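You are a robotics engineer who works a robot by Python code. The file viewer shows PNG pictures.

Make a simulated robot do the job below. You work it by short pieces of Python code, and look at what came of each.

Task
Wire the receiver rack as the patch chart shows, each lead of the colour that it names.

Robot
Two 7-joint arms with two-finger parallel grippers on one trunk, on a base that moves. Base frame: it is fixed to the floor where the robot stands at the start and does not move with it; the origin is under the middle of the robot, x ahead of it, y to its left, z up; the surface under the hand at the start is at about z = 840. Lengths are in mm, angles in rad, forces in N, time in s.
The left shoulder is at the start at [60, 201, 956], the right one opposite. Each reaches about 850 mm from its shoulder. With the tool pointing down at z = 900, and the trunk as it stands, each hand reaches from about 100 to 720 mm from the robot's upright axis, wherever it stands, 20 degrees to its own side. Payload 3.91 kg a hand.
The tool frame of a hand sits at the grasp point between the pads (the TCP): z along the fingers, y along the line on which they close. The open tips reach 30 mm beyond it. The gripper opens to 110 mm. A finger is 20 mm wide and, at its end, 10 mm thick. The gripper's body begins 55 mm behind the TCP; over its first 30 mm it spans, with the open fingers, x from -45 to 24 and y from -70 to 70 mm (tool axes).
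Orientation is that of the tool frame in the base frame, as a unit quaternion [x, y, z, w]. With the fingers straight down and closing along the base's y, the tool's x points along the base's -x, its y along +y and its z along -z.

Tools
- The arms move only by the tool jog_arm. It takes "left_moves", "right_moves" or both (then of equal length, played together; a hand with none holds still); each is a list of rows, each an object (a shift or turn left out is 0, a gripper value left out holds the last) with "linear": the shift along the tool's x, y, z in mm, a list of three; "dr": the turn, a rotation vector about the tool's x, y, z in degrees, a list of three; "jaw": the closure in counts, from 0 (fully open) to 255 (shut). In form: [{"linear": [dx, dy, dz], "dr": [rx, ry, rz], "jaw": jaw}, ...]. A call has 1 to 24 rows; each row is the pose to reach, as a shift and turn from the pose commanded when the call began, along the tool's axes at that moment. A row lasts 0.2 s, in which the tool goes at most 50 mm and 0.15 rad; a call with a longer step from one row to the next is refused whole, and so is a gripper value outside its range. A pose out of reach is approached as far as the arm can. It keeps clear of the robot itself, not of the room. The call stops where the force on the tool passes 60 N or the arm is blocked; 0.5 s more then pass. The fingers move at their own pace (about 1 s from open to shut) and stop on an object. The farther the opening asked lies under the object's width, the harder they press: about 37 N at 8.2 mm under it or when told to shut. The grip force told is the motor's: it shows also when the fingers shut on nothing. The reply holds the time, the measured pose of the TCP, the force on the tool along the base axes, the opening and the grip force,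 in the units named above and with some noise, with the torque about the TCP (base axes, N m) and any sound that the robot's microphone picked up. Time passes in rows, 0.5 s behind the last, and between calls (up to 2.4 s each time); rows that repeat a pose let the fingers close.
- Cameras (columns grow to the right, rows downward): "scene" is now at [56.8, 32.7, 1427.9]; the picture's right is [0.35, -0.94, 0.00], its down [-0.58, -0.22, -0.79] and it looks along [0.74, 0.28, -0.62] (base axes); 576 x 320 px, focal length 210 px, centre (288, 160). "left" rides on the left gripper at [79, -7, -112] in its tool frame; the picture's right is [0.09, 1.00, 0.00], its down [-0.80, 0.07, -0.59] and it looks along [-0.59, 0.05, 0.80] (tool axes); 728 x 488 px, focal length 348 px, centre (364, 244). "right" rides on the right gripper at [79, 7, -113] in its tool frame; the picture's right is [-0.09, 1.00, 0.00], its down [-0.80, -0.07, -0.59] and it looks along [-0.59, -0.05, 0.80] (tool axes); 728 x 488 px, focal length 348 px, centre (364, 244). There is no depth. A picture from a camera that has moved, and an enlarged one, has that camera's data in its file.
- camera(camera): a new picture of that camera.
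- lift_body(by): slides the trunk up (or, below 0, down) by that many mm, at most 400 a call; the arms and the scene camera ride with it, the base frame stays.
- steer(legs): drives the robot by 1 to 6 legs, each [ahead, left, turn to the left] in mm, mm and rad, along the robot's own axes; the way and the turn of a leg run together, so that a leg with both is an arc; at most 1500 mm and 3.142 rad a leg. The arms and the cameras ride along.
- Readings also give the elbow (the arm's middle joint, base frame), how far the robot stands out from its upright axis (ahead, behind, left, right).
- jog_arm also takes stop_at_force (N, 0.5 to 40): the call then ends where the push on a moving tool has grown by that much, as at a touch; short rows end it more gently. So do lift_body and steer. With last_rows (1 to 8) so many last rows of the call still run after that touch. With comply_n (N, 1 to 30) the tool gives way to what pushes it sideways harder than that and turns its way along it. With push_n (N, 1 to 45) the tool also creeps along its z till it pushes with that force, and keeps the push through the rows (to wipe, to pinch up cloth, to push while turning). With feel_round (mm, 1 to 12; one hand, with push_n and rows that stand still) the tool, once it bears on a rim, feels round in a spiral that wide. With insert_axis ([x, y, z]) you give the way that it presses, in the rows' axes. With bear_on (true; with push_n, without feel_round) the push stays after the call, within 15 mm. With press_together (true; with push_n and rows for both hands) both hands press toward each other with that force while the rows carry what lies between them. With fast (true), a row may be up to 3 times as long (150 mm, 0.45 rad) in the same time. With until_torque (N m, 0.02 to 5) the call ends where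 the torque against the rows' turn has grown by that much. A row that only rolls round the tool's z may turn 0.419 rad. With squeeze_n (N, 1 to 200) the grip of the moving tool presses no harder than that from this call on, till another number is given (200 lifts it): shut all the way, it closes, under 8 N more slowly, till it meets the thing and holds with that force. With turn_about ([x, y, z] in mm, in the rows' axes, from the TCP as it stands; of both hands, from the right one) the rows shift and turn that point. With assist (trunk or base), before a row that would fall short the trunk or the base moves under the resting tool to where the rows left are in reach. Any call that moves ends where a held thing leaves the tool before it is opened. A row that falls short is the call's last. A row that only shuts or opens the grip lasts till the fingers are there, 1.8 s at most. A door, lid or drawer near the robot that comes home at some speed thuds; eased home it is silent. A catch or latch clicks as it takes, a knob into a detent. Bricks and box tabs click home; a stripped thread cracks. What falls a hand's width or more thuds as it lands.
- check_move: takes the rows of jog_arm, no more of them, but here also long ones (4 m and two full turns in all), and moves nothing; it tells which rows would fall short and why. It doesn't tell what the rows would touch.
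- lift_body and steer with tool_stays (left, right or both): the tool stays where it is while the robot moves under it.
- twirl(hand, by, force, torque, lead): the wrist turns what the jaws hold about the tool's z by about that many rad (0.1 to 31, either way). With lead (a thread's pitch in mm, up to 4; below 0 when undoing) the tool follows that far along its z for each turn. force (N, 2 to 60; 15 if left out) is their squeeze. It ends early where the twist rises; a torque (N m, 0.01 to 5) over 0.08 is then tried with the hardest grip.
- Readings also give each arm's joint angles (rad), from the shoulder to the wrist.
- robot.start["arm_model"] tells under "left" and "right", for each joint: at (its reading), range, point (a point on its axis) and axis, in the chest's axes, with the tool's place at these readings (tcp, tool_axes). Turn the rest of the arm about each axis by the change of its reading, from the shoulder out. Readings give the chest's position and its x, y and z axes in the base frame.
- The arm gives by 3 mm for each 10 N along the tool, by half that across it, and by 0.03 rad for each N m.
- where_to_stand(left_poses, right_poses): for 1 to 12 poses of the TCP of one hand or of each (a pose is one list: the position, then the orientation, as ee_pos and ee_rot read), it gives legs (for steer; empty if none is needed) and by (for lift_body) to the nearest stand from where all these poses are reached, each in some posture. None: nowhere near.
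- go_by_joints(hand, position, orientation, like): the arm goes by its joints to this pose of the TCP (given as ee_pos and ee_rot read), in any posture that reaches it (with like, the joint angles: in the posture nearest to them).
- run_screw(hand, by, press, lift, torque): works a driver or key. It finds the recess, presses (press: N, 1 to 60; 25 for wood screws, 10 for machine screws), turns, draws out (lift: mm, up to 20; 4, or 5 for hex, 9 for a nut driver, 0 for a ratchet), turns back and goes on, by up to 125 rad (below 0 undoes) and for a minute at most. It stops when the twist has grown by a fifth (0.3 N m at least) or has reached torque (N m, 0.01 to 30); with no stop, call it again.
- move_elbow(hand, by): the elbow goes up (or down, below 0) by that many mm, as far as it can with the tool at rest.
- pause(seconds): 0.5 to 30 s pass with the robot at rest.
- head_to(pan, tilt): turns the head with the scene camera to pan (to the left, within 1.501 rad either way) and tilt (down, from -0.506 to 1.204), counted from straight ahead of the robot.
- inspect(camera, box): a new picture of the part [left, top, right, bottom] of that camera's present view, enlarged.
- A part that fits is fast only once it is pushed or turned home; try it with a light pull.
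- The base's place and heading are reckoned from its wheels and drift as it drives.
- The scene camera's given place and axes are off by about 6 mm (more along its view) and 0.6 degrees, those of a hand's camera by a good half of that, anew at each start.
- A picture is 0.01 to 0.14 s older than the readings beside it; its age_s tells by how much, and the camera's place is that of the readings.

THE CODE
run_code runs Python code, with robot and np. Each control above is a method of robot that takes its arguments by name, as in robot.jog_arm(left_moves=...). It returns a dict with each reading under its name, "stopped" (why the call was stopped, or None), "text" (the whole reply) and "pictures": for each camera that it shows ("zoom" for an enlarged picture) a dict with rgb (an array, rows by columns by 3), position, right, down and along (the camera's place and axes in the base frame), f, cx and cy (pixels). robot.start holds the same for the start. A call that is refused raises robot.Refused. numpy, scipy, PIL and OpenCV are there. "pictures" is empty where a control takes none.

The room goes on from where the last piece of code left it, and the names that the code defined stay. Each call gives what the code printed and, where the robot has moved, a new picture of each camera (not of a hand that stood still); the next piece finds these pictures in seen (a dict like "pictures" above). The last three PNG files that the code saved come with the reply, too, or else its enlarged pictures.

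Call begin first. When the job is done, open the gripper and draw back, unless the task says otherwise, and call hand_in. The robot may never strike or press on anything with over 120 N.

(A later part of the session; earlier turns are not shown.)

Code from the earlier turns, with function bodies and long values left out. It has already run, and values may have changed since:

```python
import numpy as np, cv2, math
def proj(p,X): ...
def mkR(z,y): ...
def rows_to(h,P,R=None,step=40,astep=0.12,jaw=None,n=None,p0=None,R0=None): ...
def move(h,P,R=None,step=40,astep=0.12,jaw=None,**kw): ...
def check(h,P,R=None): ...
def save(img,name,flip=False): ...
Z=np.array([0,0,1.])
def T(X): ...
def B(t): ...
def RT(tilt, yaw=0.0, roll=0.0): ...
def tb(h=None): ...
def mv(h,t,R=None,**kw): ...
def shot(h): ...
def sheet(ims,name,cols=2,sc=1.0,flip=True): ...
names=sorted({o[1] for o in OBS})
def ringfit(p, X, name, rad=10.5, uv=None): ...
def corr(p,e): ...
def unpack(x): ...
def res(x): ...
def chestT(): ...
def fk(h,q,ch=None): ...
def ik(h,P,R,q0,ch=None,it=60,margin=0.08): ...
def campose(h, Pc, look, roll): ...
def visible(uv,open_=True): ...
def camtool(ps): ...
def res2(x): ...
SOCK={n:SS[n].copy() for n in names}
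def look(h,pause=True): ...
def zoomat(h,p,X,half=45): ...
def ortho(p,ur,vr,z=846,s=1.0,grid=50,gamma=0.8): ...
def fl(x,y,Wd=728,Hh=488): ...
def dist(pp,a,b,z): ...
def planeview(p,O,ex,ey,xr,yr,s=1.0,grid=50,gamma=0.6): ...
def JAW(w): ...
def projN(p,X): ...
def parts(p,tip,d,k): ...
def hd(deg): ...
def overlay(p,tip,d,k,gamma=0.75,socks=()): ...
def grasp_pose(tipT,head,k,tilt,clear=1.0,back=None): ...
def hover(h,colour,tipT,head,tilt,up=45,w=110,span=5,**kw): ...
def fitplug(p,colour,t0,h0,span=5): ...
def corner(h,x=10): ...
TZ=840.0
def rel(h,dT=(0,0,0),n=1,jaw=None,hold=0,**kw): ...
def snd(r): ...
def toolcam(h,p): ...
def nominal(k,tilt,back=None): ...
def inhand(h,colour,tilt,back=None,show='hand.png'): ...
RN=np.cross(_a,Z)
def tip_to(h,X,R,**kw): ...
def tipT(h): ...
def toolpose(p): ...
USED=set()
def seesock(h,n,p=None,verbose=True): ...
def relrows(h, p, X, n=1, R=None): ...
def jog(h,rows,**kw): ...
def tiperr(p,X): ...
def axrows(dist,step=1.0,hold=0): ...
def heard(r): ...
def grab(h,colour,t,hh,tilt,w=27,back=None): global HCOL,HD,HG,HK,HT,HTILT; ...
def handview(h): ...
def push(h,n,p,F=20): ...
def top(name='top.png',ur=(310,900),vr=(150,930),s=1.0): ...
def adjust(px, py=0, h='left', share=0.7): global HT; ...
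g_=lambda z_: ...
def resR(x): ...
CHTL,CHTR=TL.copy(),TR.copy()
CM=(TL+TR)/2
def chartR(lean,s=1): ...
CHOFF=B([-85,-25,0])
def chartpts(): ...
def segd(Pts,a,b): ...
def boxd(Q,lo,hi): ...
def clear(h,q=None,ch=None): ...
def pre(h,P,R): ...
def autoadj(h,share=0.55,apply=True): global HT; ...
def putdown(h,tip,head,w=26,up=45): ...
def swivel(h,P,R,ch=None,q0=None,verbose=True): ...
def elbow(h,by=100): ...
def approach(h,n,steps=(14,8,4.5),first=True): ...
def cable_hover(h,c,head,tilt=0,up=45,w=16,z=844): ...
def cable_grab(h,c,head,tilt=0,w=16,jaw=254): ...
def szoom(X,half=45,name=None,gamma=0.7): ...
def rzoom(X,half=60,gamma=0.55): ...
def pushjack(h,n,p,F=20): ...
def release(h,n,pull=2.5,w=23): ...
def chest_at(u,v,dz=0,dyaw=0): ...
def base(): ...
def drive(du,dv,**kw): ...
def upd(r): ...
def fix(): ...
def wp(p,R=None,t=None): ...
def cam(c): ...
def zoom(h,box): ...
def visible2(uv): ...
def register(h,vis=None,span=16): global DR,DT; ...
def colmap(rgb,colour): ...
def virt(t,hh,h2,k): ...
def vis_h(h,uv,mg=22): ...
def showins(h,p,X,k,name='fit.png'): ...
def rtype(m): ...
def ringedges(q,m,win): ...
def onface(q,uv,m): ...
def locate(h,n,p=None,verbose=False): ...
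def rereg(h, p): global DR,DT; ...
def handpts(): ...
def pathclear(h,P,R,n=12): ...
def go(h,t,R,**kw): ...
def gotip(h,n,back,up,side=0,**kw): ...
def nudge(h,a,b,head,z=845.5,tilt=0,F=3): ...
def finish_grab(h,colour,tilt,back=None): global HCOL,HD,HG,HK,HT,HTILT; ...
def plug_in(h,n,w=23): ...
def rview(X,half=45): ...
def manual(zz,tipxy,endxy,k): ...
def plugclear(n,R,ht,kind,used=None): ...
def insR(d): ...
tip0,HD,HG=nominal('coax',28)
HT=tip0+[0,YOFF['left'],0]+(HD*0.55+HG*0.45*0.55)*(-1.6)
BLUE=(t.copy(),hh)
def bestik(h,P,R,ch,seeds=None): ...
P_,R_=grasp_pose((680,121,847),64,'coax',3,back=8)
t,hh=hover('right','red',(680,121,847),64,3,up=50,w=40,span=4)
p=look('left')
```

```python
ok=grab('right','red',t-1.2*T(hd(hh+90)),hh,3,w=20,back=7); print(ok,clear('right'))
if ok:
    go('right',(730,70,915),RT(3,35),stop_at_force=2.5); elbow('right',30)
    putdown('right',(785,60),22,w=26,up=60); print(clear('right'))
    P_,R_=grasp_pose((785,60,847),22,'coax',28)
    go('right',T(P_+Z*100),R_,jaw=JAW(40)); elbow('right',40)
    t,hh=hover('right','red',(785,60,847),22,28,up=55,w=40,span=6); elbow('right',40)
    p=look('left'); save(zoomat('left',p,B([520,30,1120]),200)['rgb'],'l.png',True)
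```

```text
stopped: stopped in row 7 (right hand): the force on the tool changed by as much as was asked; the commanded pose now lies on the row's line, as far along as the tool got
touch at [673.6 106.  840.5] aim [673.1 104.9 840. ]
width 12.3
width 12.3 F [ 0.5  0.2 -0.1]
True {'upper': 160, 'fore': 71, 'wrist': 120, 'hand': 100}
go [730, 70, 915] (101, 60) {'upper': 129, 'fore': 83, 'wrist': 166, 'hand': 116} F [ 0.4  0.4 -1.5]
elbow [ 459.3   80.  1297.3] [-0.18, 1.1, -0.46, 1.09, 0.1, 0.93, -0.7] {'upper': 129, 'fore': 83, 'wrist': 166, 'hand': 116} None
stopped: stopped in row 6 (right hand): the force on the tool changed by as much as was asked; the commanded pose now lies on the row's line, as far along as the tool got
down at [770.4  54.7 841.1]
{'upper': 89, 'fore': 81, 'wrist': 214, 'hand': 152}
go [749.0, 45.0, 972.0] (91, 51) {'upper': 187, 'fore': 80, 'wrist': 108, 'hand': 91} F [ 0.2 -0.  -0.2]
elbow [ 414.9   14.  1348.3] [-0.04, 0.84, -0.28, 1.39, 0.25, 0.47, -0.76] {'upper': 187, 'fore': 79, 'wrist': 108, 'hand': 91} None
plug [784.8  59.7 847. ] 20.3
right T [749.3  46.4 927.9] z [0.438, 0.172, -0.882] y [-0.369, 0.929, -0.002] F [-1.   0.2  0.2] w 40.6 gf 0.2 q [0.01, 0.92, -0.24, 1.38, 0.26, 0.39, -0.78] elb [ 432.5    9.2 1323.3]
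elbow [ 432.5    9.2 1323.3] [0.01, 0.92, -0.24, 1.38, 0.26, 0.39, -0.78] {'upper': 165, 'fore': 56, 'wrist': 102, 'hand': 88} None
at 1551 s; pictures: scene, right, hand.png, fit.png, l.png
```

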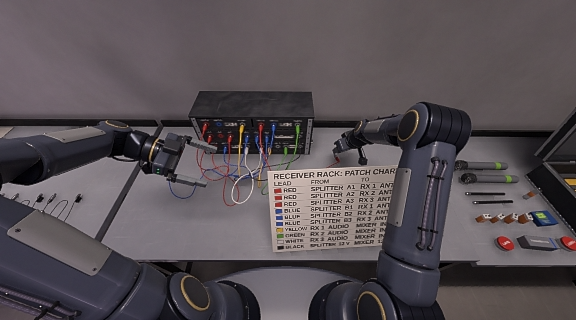

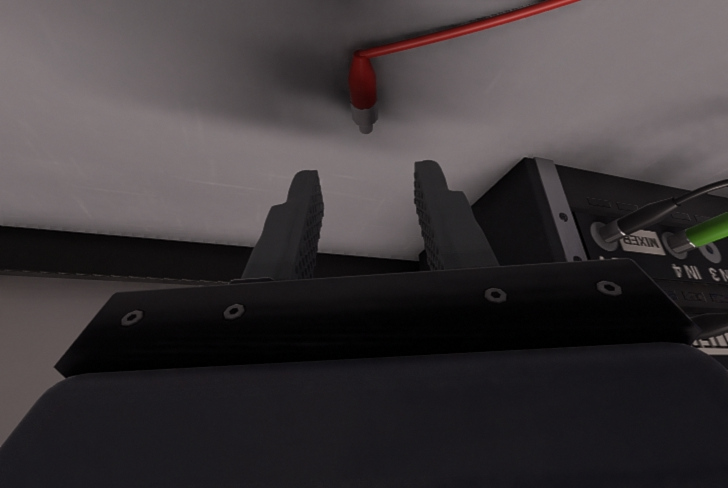

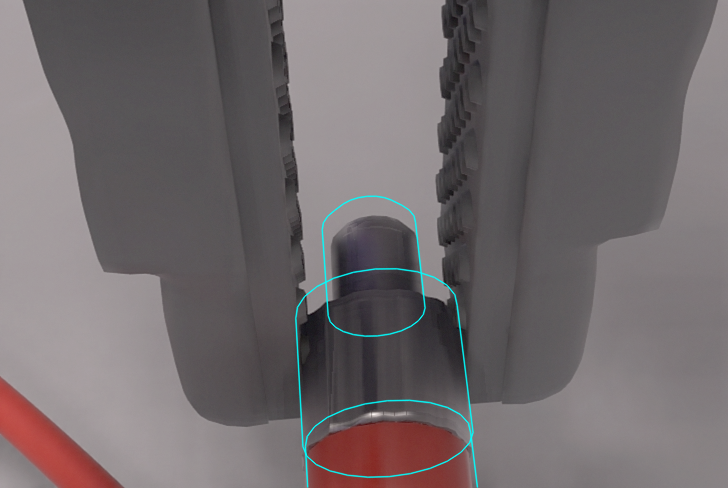

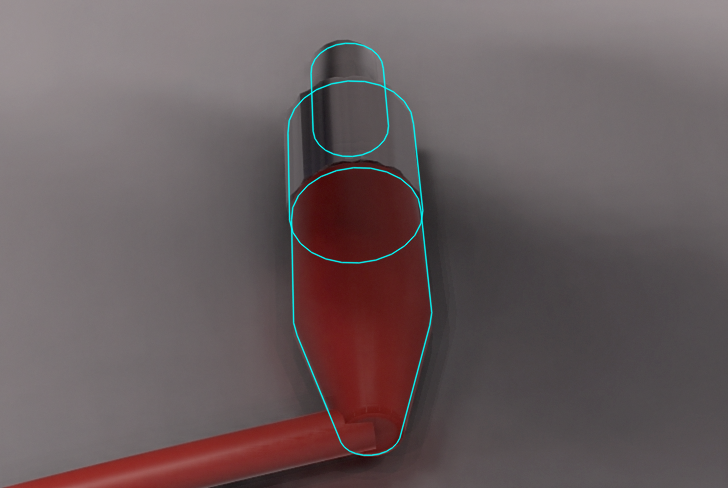

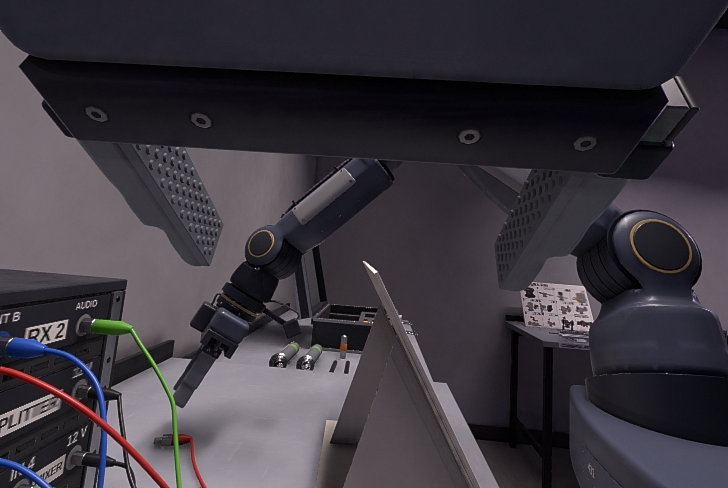

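```python
ok=grab('right','red',t,22,28,w=25); print(ok,clear('right'))
if ok:
    autoadj('right'); R=insR(HD)
    go('left',(540,680,1180),RT(45,-70))
    go('right',(720,70,1060),RT(28,15),stop_at_force=2.5)
    go('right',(690,160,1130),R,stop_at_force=2.5)
    elbow('right',40)
    go('right',(675,350,1125),R,stop_at_force=2.5)
    elbow('right',40)
    save(look('left')['rgb'],'l.png',True)
```

```text
stopped: stopped in row 7 (right hand): the force on the tool changed by as much as was asked; the commanded pose now lies on the row's line, as far along as the tool got
touch at [755.1  47.6 839.7] aim [753.8  47.2 840. ]
width 12.6
width 12.6 F [-0.7  0.   0.3]
True {'upper': 156, 'fore': 47, 'wrist': 101, 'hand': 82}
auto shift -2.65 contrast 1.0 0.0
go [540, 680, 1180] (154, 231) {'upper': 281, 'fore': 455, 'wrist': 429, 'hand': 314} F [ 0.7  0.1 -1.4]
go [720, 70, 1060] (51, 82) {'upper': 238, 'fore': 131, 'wrist': 122, 'hand': 56} F [-0.4  0.5 -0.4]
go [690, 160, 1130] (58, 64) {'upper': 256, 'fore': 178, 'wrist': 147, 'hand': 82} F [ 0.3 -0.5  1.2]
elbow [ 307.7  135.4 1436.9] [-0.82, 0.67, -0.8, 1.52, 0.07, 0.67, 0.12] {'upper': 256, 'fore': 178, 'wrist': 147, 'hand': 82} None
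go [675, 350, 1125] (77, 84) {'upper': 255, 'fore': 171, 'wrist': 142, 'hand': 77} F [-0.5 -0.3  0.3]
elbow [ 307.3  223.3 1403.3] [-1.0, 0.93, -0.68, 1.27, -0.02, 0.82, 0.56] {'upper': 254, 'fore': 172, 'wrist': 142, 'hand': 77} None
at 1582 s; pictures: scene, right, left, hand.png, l.png
```

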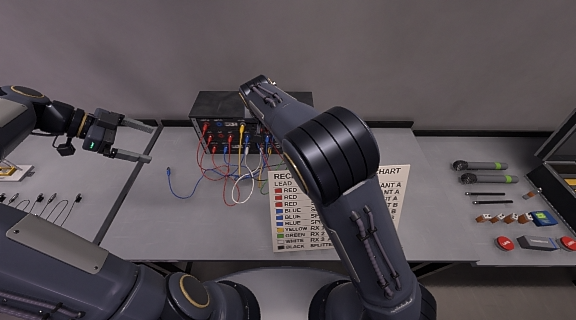

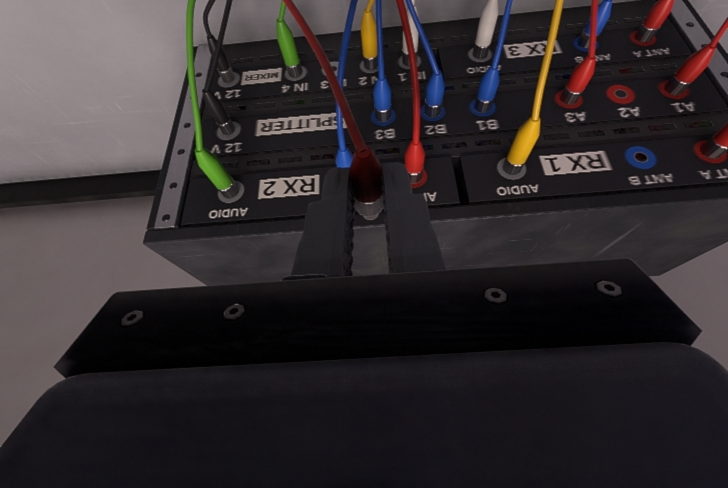

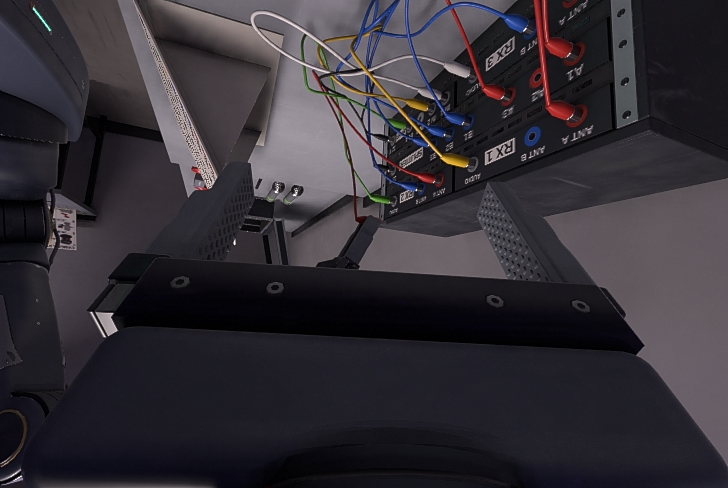

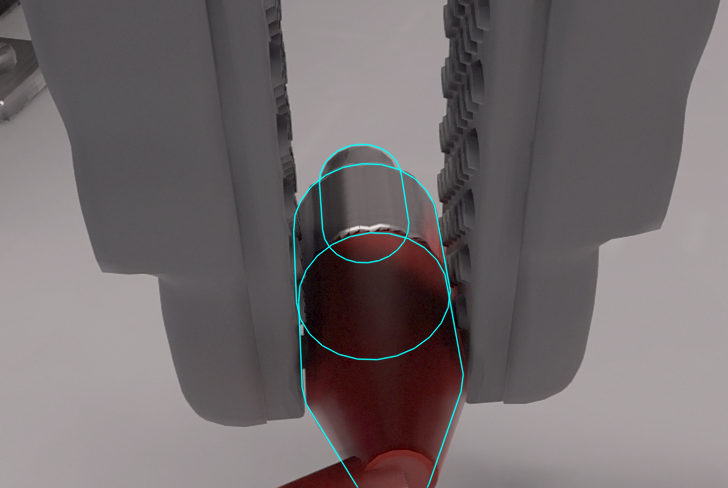

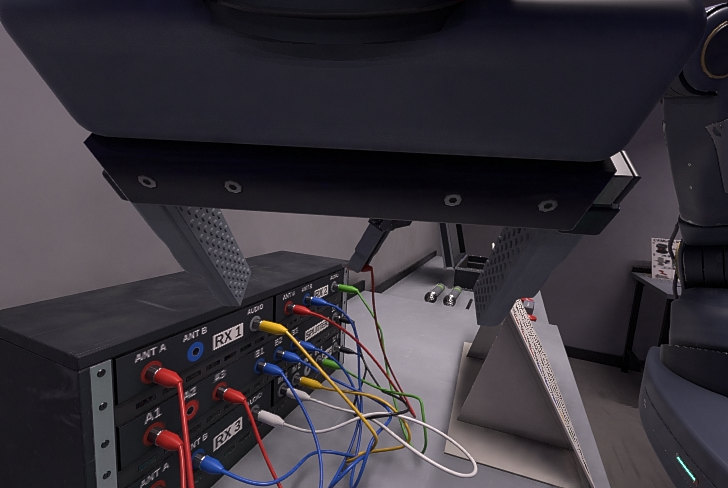

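```python
drive(0,200,tool_stays='right')
elbow('right',40); tb('right')
p=look('right'); print({m:np.round(proj(p,SOCK[m])).tolist() for m in names if m not in USED})
register('right',vis=lambda uv: 0<uv[0]<728 and 0<uv[1]<250)
q=locate('right','A2',verbose=True)
```

```text
base [100.426, 479.405, 0.175] None {'upper': 408, 'fore': 618, 'wrist': 622, 'hand': 514} {'upper': 243, 'fore': 173, 'wrist': 142, 'hand': 77}
elbow [ 302.1  309.  1442.1] [-0.76, 0.6, -0.69, 1.59, -0.09, 0.64, 0.22] {'upper': 242, 'fore': 173, 'wrist': 143, 'hand': 78} None
right T [ 677.8  352.9 1124.6] z [0.469, 0.003, -0.883] y [-0.004, 1.0, 0.001] F [ 0.1  0.1 -0.5] w 12.6 gf 37.0 q [-0.76, 0.6, -0.69, 1.59, -0.09, 0.64, 0.22] elb [ 302.1  309.  1442.1]
{'A2': [617.0, 94.0], 'IN3': [328.0, 68.0], 'R1B': [637.0, 158.0]}
register 2 rings; shift [0.4144, -1.6862, -0.002, 0.245] rms 0.28
base [100.475, 479.093, 0.175]
[('A1', 9), ('A2', 36), ('A3', 17), ('B1', 17), ('B2', 19), ('B3', 20), ('IN1', 20), ('R1A', 17), ('R1B', 34), ('R1U', 28), ('R2A', 15), ('R3A', 9), ('R3B', 7), ('R3U', 26)] [-2.5, 0.1, -3.4] [-2.9, -7.8, 1.1] med 0.34
at 1588 s; pictures: scene, left, 1833_zoom.png
```

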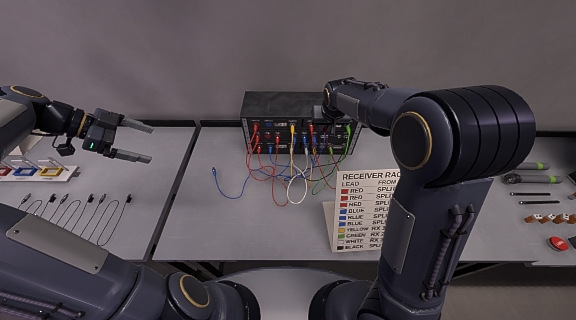

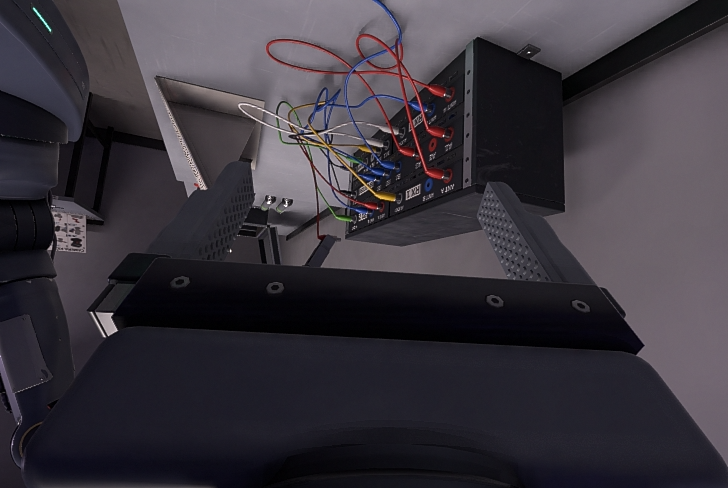

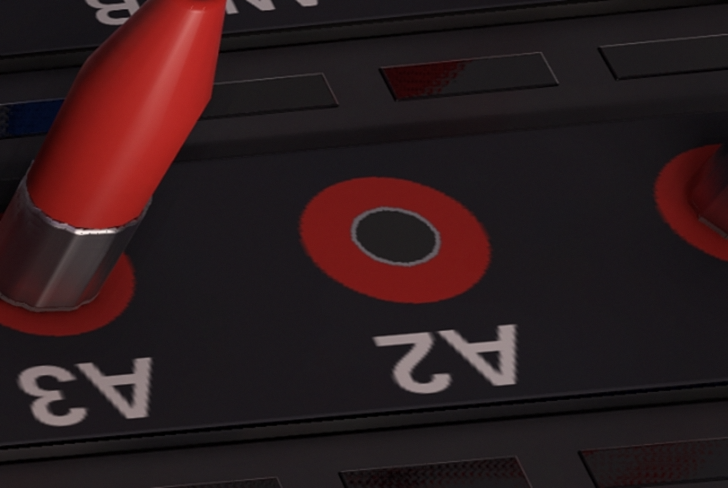

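```python
print(plugclear('A2',R,HT,'coax'))
go('right',(670,470,1115),R,stop_at_force=2.5)
go('right',(670,558,1075),R,stop_at_force=2.5)
elbow('right',40)
gotip('right','A2',42,25,stop_at_force=2.5)
save(handview('right'),'hand.png',True)
p=look('left'); save(zoomat('left',p,B([700,540,980]),160)['rgb'],'l.png',True)
```

```text
{'A1': np.float64(12.9), 'A3': np.float64(12.9), 'R1A': np.float64(12.5)}
go [670, 470, 1115] (77, 91) {'upper': 242, 'fore': 201, 'wrist': 178, 'hand': 124} F [0.2 0.3 0.6]
go [670, 558, 1075] (124, 89) {'upper': 238, 'fore': 226, 'wrist': 227, 'hand': 197} F [-0.   0.5 -0.2]
elbow [ 328.5  411.1 1395.6] [-0.9, 0.94, -0.48, 1.35, -0.27, 0.71, 0.76] {'upper': 232, 'fore': 221, 'wrist': 227, 'hand': 196} None
go [704.0, 560.0, 1012.0] (196, 55) {'upper': 203, 'fore': 190, 'wrist': 228, 'hand': 202} F [0.1 0.2 0.2]
at 1602 s; pictures: scene, right, hand.png, l.png
```

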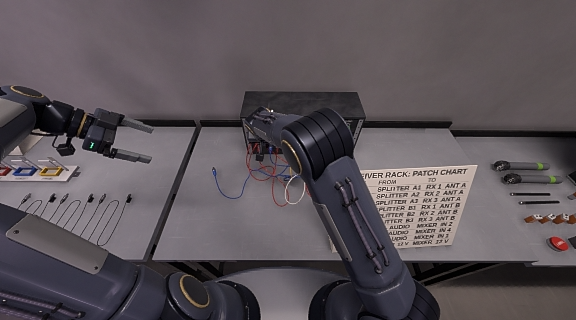

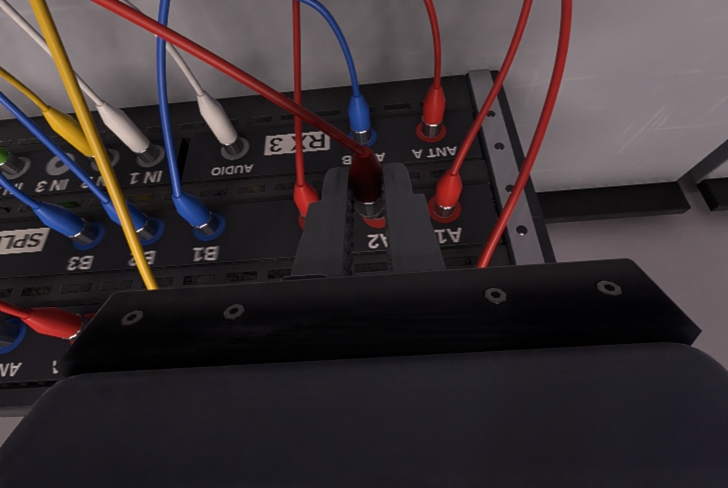

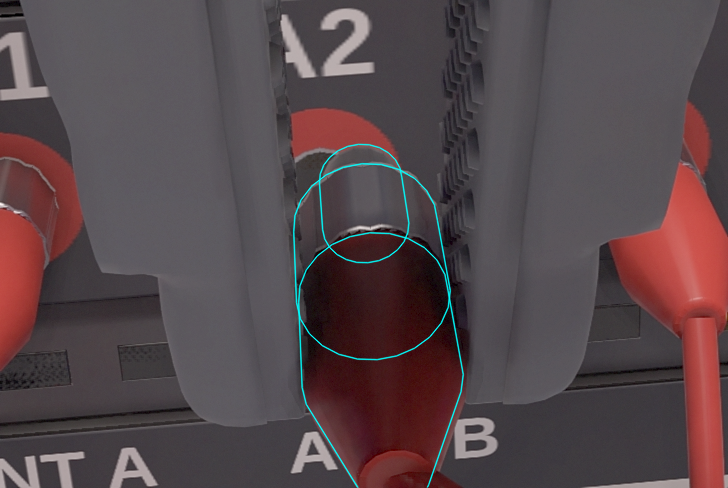

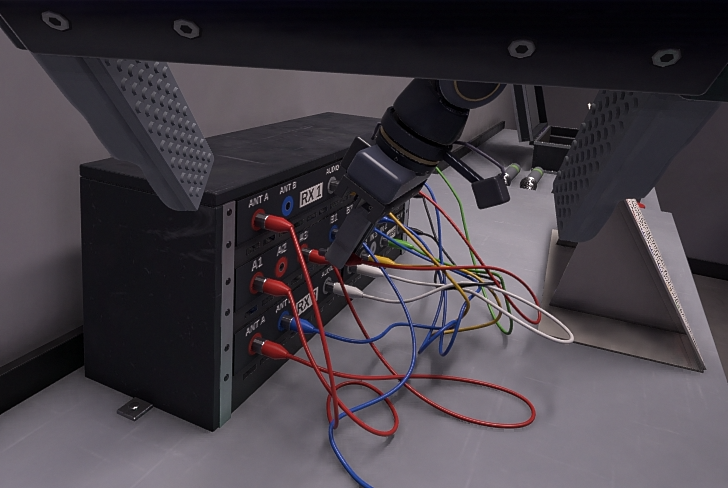

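```python
print(plug_in('right','A2',w=22))
```

```text
{'upper': 184, 'fore': 176, 'wrist': 231, 'hand': 212}
[-4.1 -0.   0.2] [ 0.  -0.2 -0.4]
SOUND ['heard: snap']
stopped: stopped in row 19 (right hand): the force on the tool changed by as much as was asked; the commanded pose now lies on the row's line, as far along as the tool got
after push [8.8 0.2 0.5] [-0.   0.2 -0.3] F [-6.9 -3.2  2.3] heard snap
pull test [8.8 0.2 0.5] F [ 3.3 -1.9  0.9]
True
at 1619 s; pictures: scene, right, in.png
```

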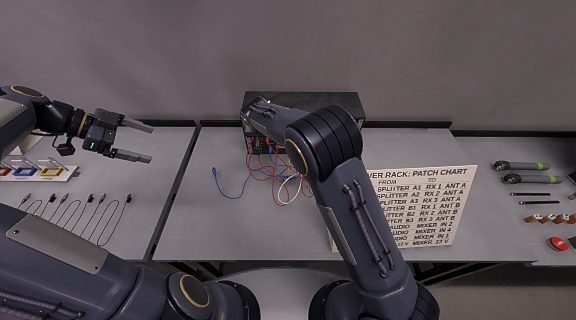

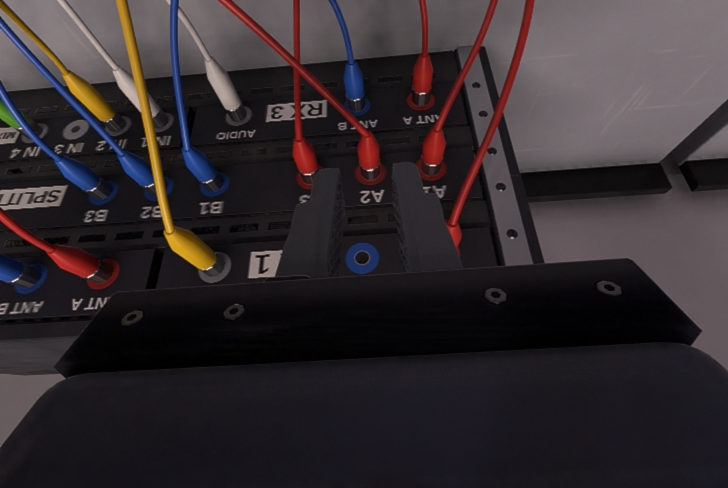

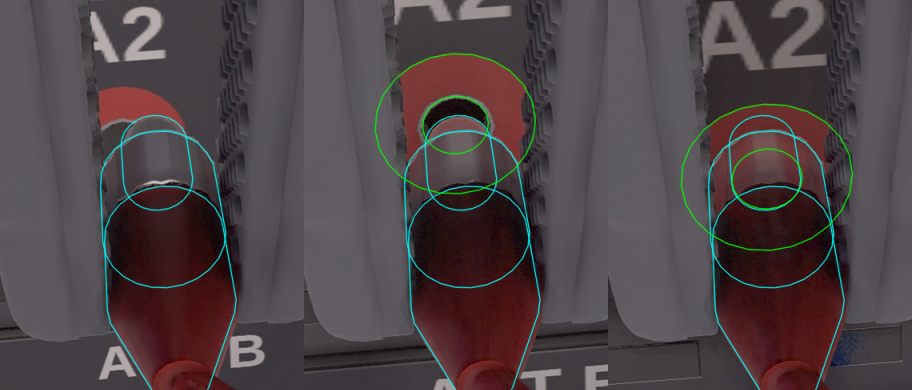

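```python
go('right',(660,480,1150),RT(25,0))
go('right',(540,220,1300),RT(30,60),jaw=JAW(110))
go('left',(620,820,1060),RT(28,0),jaw=JAW(40))
t,hh=hover('left','blue',BLUE[0],BLUE[1],28,up=55,w=40,span=7); print(clear('left'))
```

```text
go [660, 480, 1150] (155, 61) {'upper': 242, 'fore': 233, 'wrist': 207, 'hand': 154} F [ 0.5  0.4 -0.1]
go [540, 220, 1300] (129, 118) {'upper': 244, 'fore': 329, 'wrist': 273, 'hand': 164} F [ 0.2 -0.4 -0.4]
go [620, 820, 1060] (434, 189) {'upper': 408, 'fore': 459, 'wrist': 454, 'hand': 431} F [-0.   1.   0.2]
plug [699.4 807.  847. ] 21.4
left T [666.8 788.8 926.8] z [0.44, 0.163, -0.883] y [-0.364, 0.931, -0.009] F [ 0.5  0.9 -0.6] w 40.7 gf 0.1 q [-0.25, 0.85, -0.59, 1.72, -0.07, 0.13, 0.3] elb [ 403.7  703.1 1366.1]
{'upper': 380, 'fore': 370, 'wrist': 390, 'hand': 379}
at 1628 s; pictures: scene, right, left, fit.png
```

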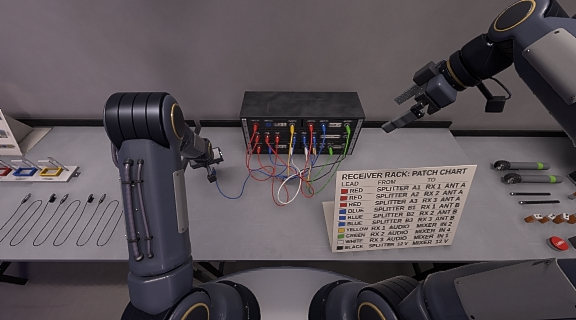

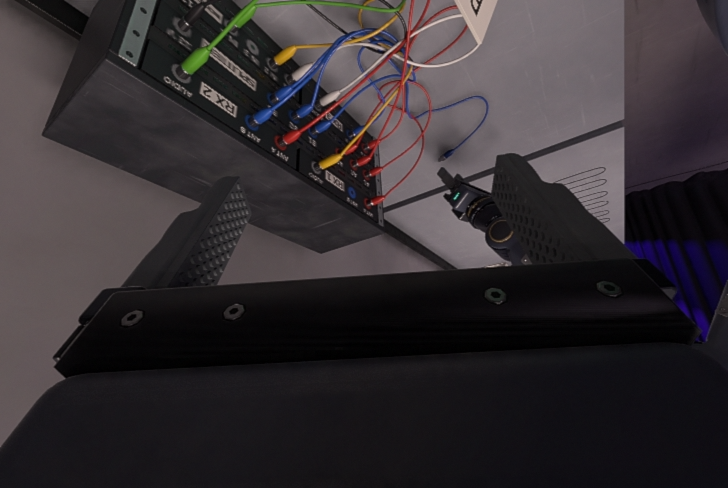

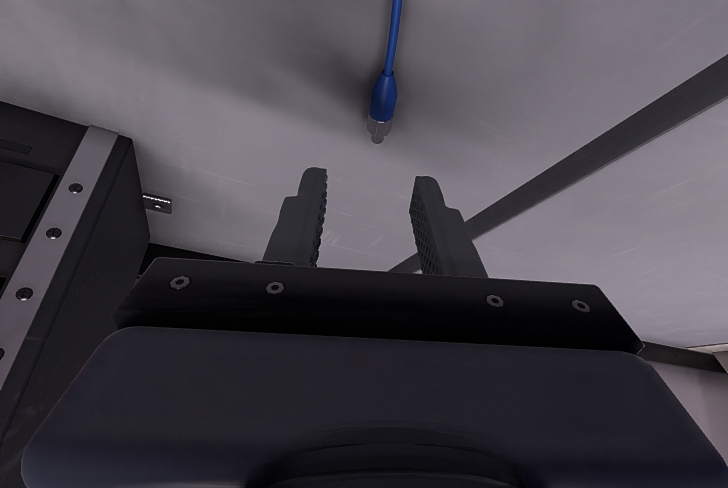

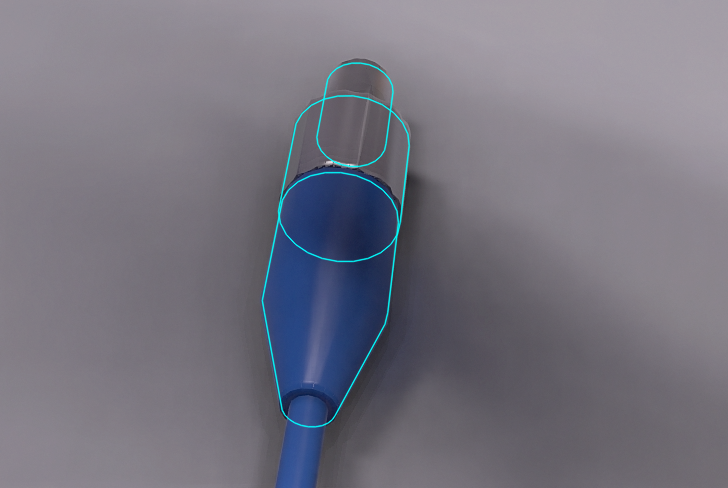

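```python
ok=grab('left','blue',t,hh,28,w=27); print(ok)
if ok:
    autoadj('left'); R=insR(HD)
    go('left',(645,720,1040),RT(28,10),stop_at_force=2.5)
    go('left',(650,640,1095),R,stop_at_force=2.5)
    go('left',(670,552,1095),R,stop_at_force=2.5)
    elbow('left',40); print(plugclear('R1B',R,HT,'coax'))
    save(handview('left'),'hand.png',True)
    p=look('right'); save(zoomat('right',p,B([700,560,980]),200)['rgb'],'r.png',True)
```

```text
stopped: stopped in row 7 (left hand): the force on the tool changed by as much as was asked; the commanded pose now lies on the row's line, as far along as the tool got
touch at [667.1 794.6 841.1] aim [668.3 794.8 840. ]
width 12.6
width 12.6 F [ 0.1 -0.   0.4]
True
auto shift 0.45 contrast 1.0 0.0
go [645, 720, 1040] (325, 115) {'upper': 407, 'fore': 349, 'wrist': 351, 'hand': 326} F [ 0.3 -1.   0.3]
go [650, 640, 1095] (269, 110) {'upper': 407, 'fore': 310, 'wrist': 298, 'hand': 269} F [-0.4  0.3  0.6]
go [670, 552, 1095] (194, 90) {'upper': 385, 'fore': 242, 'wrist': 228, 'hand': 192} F [ 0.5 -0.2 -0.2]
elbow [ 308.2  620.5 1427.2] [-0.82, 0.71, -0.62, 1.58, -0.16, 0.59, 0.42] {'upper': 385, 'fore': 242, 'wrist': 228, 'hand': 192} None
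{'R1A': np.float64(21.3)}
at 1652 s; pictures: scene, left, hand.png, r.png
```

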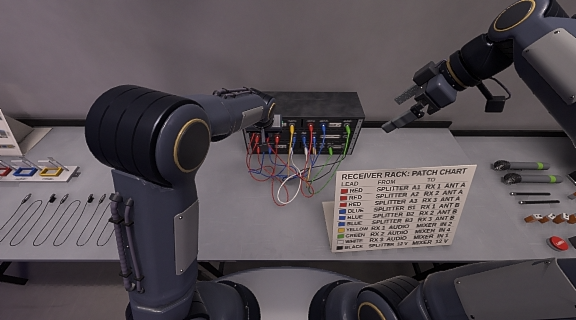

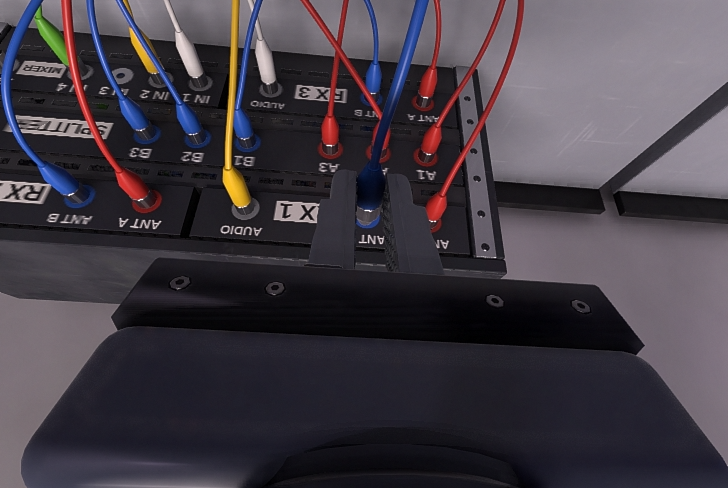

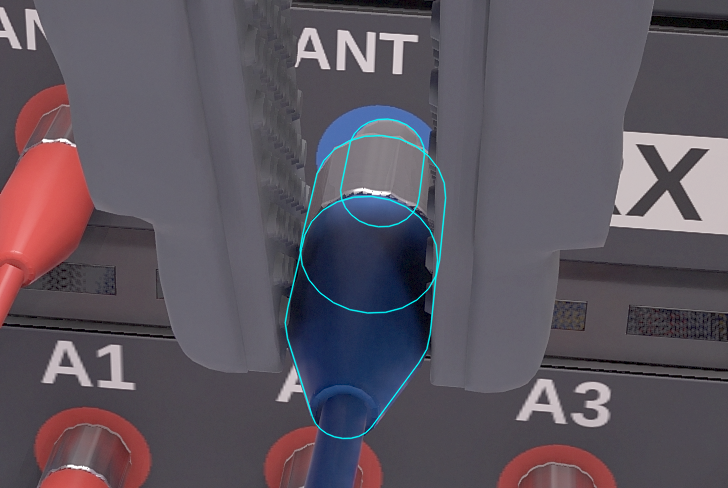

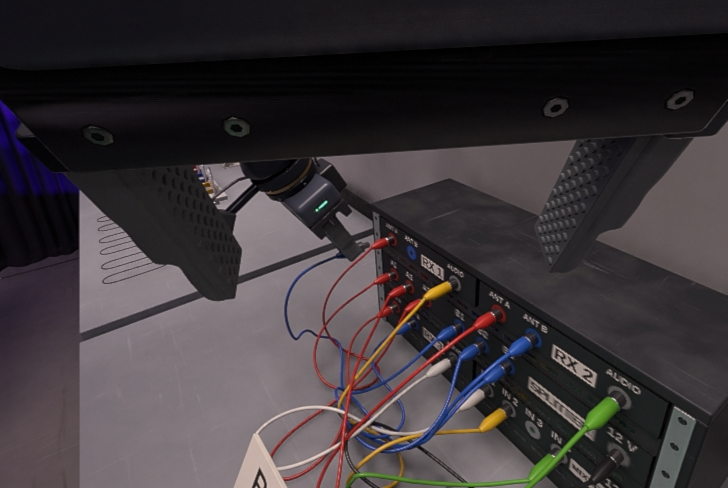

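```python
gotip('left','R1B',42,15,stop_at_force=2.5)
print(plug_in('left','R1B',w=23)); print(len(USED),[m for m in names if m not in USED])
```

```text
go [703.0, 551.0, 1066.0] (193, 57) {'upper': 363, 'fore': 238, 'wrist': 233, 'hand': 196} F [-0.5  0.5  0.4]
{'upper': 350, 'fore': 239, 'wrist': 239, 'hand': 199}
[-5.2  0.3 -0.1] [ 0.  -0.1 -0.1]
SOUND ['heard: snap']
stopped: stopped in row 20 (left hand): the force on the tool changed by as much as was asked; the commanded pose now lies on the row's line, as far along as the tool got
after push [8.3 0.1 0.5] [-0.  0.  0.] F [-5.4 -1.1  1.9] heard snap
pull test [8.3 0.1 0.5] F [ 2.  -0.3  2. ]
True
20 ['IN3']
at 1669 s; pictures: scene, left, in.png
```

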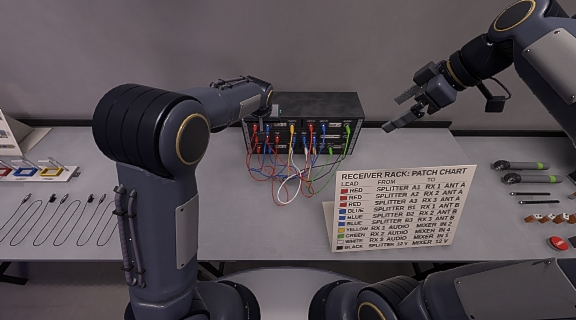

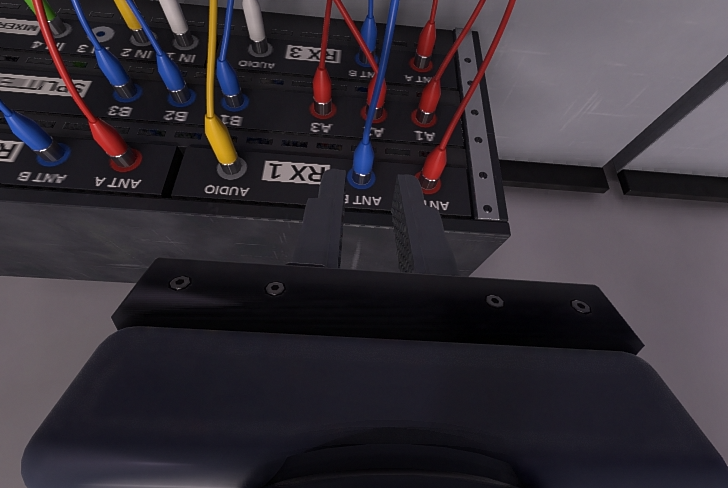

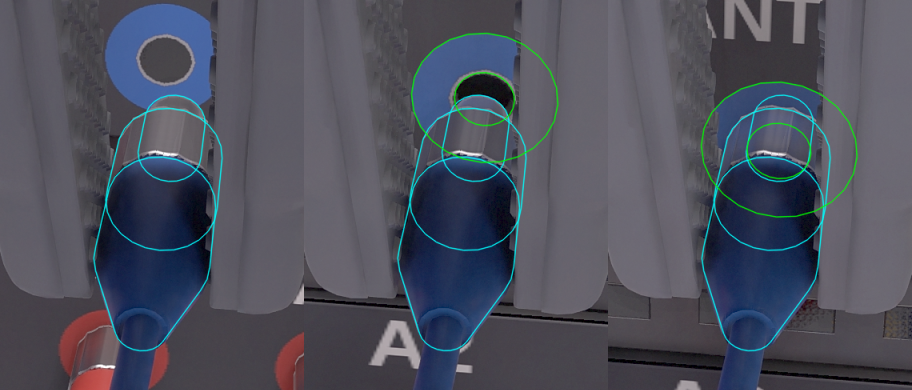

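```python
go('left',(680,600,1130),RT(25,-20),jaw=JAW(110))
go('left',(730,690,1130),RT(18,-88),jaw=JAW(110))
p=look('left')
def plugsheet(h,p,ms,name,half=24,cols=4):
    ims=[]
    for m in ms:
        z=zoomat(h,p,SOCK[m]-RN*6,half); im=np.ascontiguousarray(z['rgb'][::-1,::-1]); 
        im=np.clip(255*(im/255.)**0.75,0,255).astype(np.uint8)
        c=np.array([728,488])-proj(z,SOCK[m]-RN*6); s=half*z['f']/np.linalg.norm(SOCK[m]-np.array(z['position']))
        M=np.array([[130/s,0,130-c[0]*130/s],[0,130/s,110-c[1]*130/s]]); im=cv2.warpAffine(im,M,(260,220),flags=cv2.INTER_AREA)
        cv2.putText(im,m,(4,18),0,0.6,(255,255,0),2); ims.append(im)
    while len(ims)%cols: ims.append(np.zeros_like(ims[0]))
    save(np.vstack([np.hstack(ims[i:i+cols]) for i in range(0,len(ims),cols)]),name)
plugsheet('left',p,['R1A','R1B','R1U','R2A','A1','A2','A3','B1','R3A','R3B','R3U','IN1'],'a.png')
```

```text
go [680, 600, 1130] (209, 69) {'upper': 407, 'fore': 334, 'wrist': 308, 'hand': 265} F [-0.6  0.2  0.6]
go [730, 690, 1130] (266, 50) {'upper': 399, 'fore': 440, 'wrist': 446, 'hand': 383} F [-0.4 -0.7 -0.4]
at 1674 s; pictures: scene, left, a.png
```

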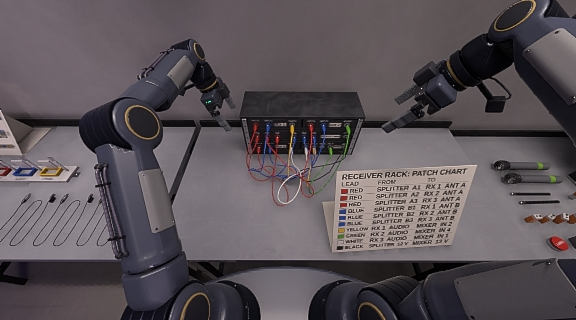

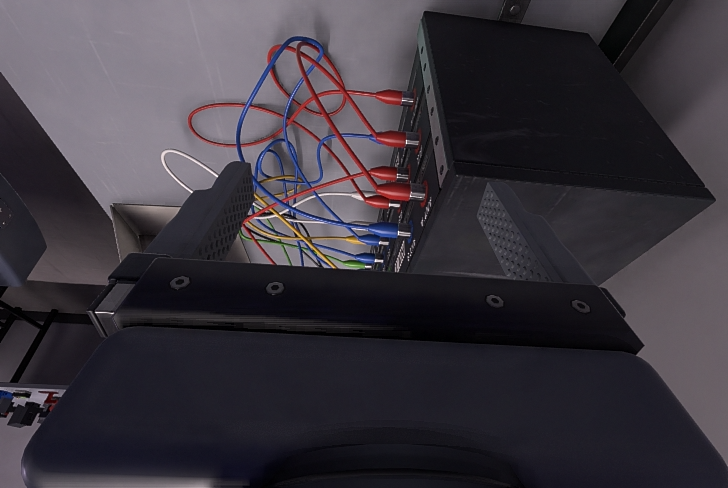

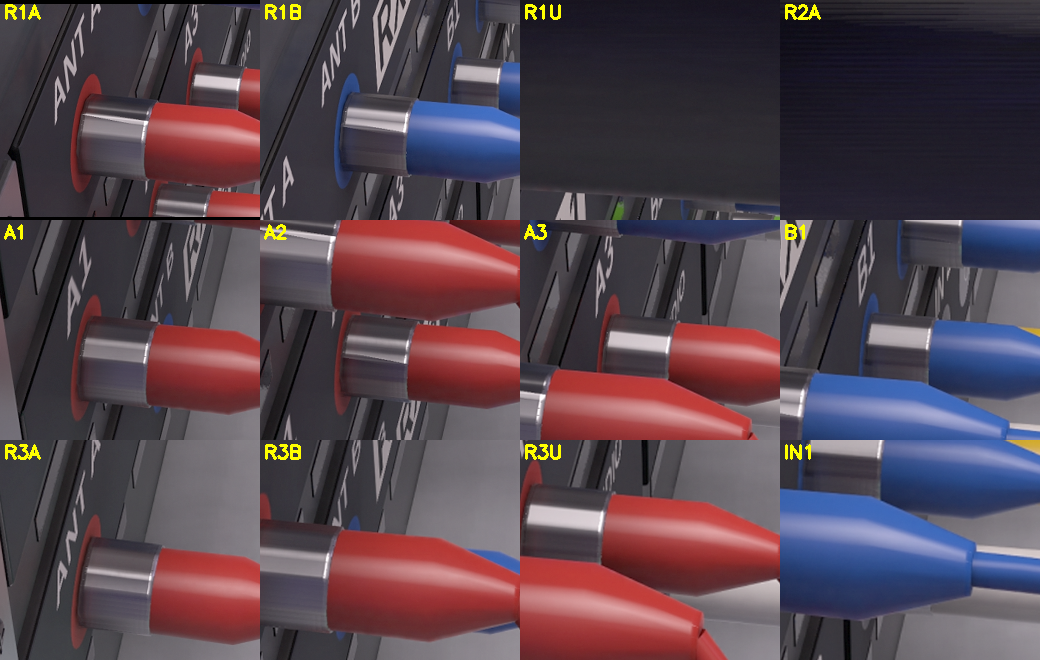

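```python
go('right',(480,60,1320),RT(30,60))
go('left',(715,520,1140),RT(14,-88))
p=look('left'); plugsheet('left',p,['R1U','R2A','B2','B3','R3B','R3U','IN1','IN2'],'a.png')
go('left',(715,340,1140),RT(18,-75))
p=look('left'); plugsheet('left',p,['R2A','R2B','R2U','S12','IN1','IN2','IN4','M12'],'b.png')
```

```text
go [480, 60, 1320] (162, 299) {'upper': 243, 'fore': 356, 'wrist': 298, 'hand': 181} F [-0.7 -0.9 -0.8]
go [715, 520, 1140] (245, 47) {'upper': 357, 'fore': 334, 'wrist': 309, 'hand': 242} F [ 0.7 -0.6 -0.2]
go [715, 340, 1140] (175, 60) {'upper': 238, 'fore': 219, 'wrist': 229, 'hand': 174} F [-1.3 -0.4 -0.6]
at 1681 s; pictures: scene, right, left, a.png, b.png
```

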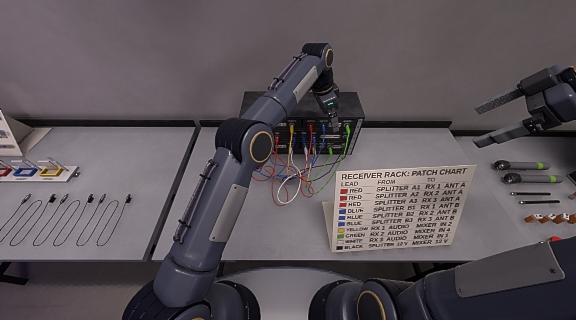

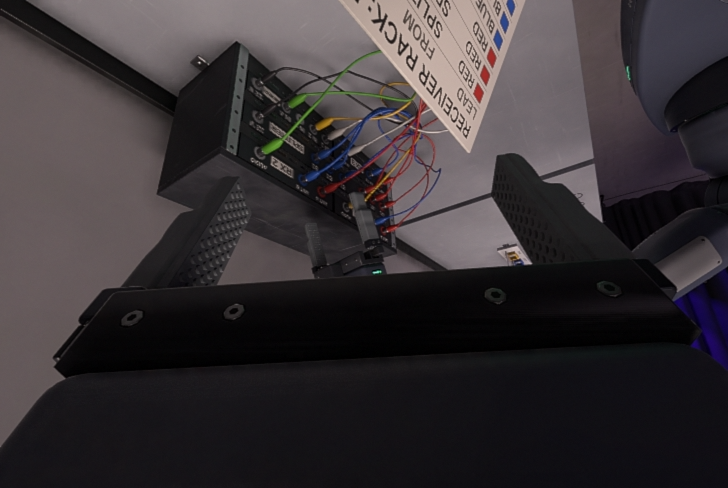

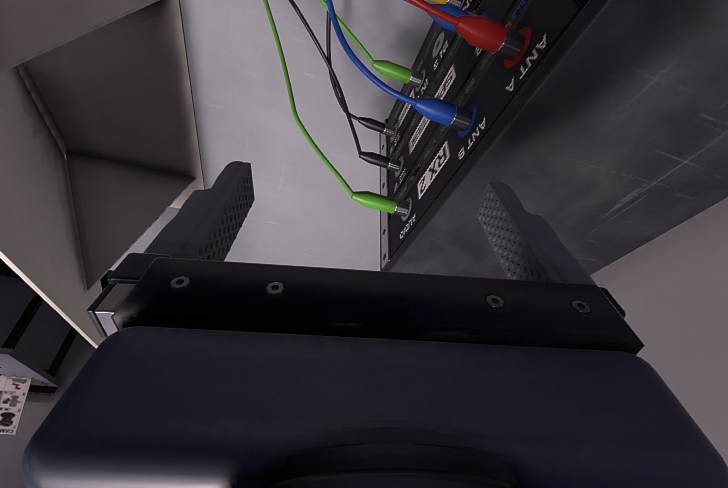

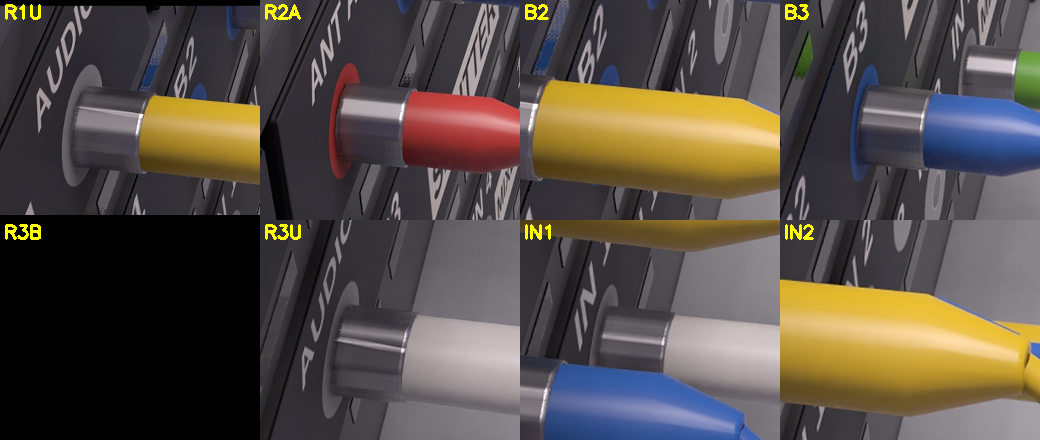

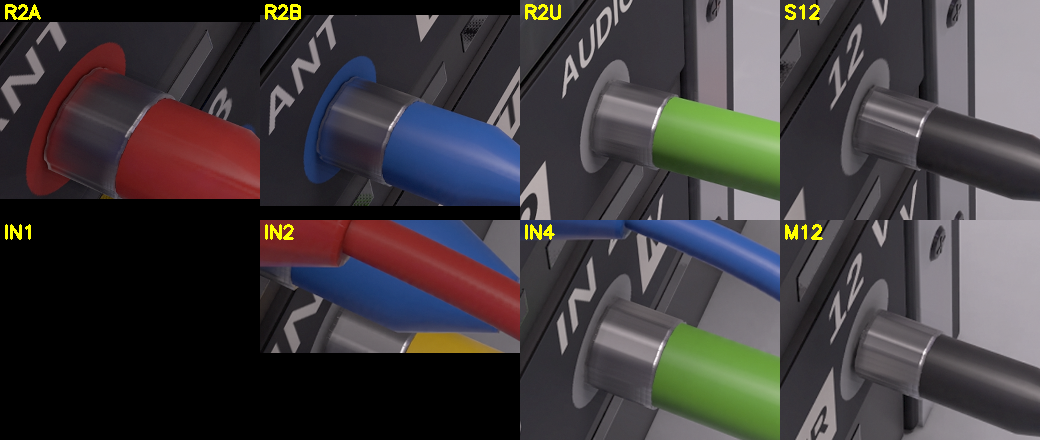

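```python
go('left',(705,450,1140),RT(10,-75))
p=look('left'); plugsheet('left',p,['B2','IN2','IN1','B3'],'a.png')
go('left',(705,590,1140),RT(10,-80))
p=look('left'); plugsheet('left',p,['R3B','B2','IN2','A2'],'b.png')
go('left',(600,400,1180),RT(-8,-10))
p=look('left'); im=ortho(p,(400,820),(180,680),TZ+4,0.6,50)
save(im,'o.png'); print(T(CHOFF),T(CM),T(CHTL),T(CHTR))
```

```text
go [705, 450, 1140] (177, 61) {'upper': 325, 'fore': 282, 'wrist': 256, 'hand': 199} F [ 0.3 -0.6 -0.9]
go [705, 590, 1140] (199, 69) {'upper': 382, 'fore': 371, 'wrist': 347, 'hand': 283} F [ 0.  -0.6 -0.6]
go [600, 400, 1180] (101, 69) {'upper': 317, 'fore': 258, 'wrist': 210, 'hand': 99} F [ 0.2 -0.3 -1. ]
[-85. -25.   0.] [ 593.9  149.4 1105.2] [ 580.   357.4 1105.2] [ 607.8  -58.6 1105.2]
at 1688 s; pictures: scene, left, a.png, b.png, o.png
```

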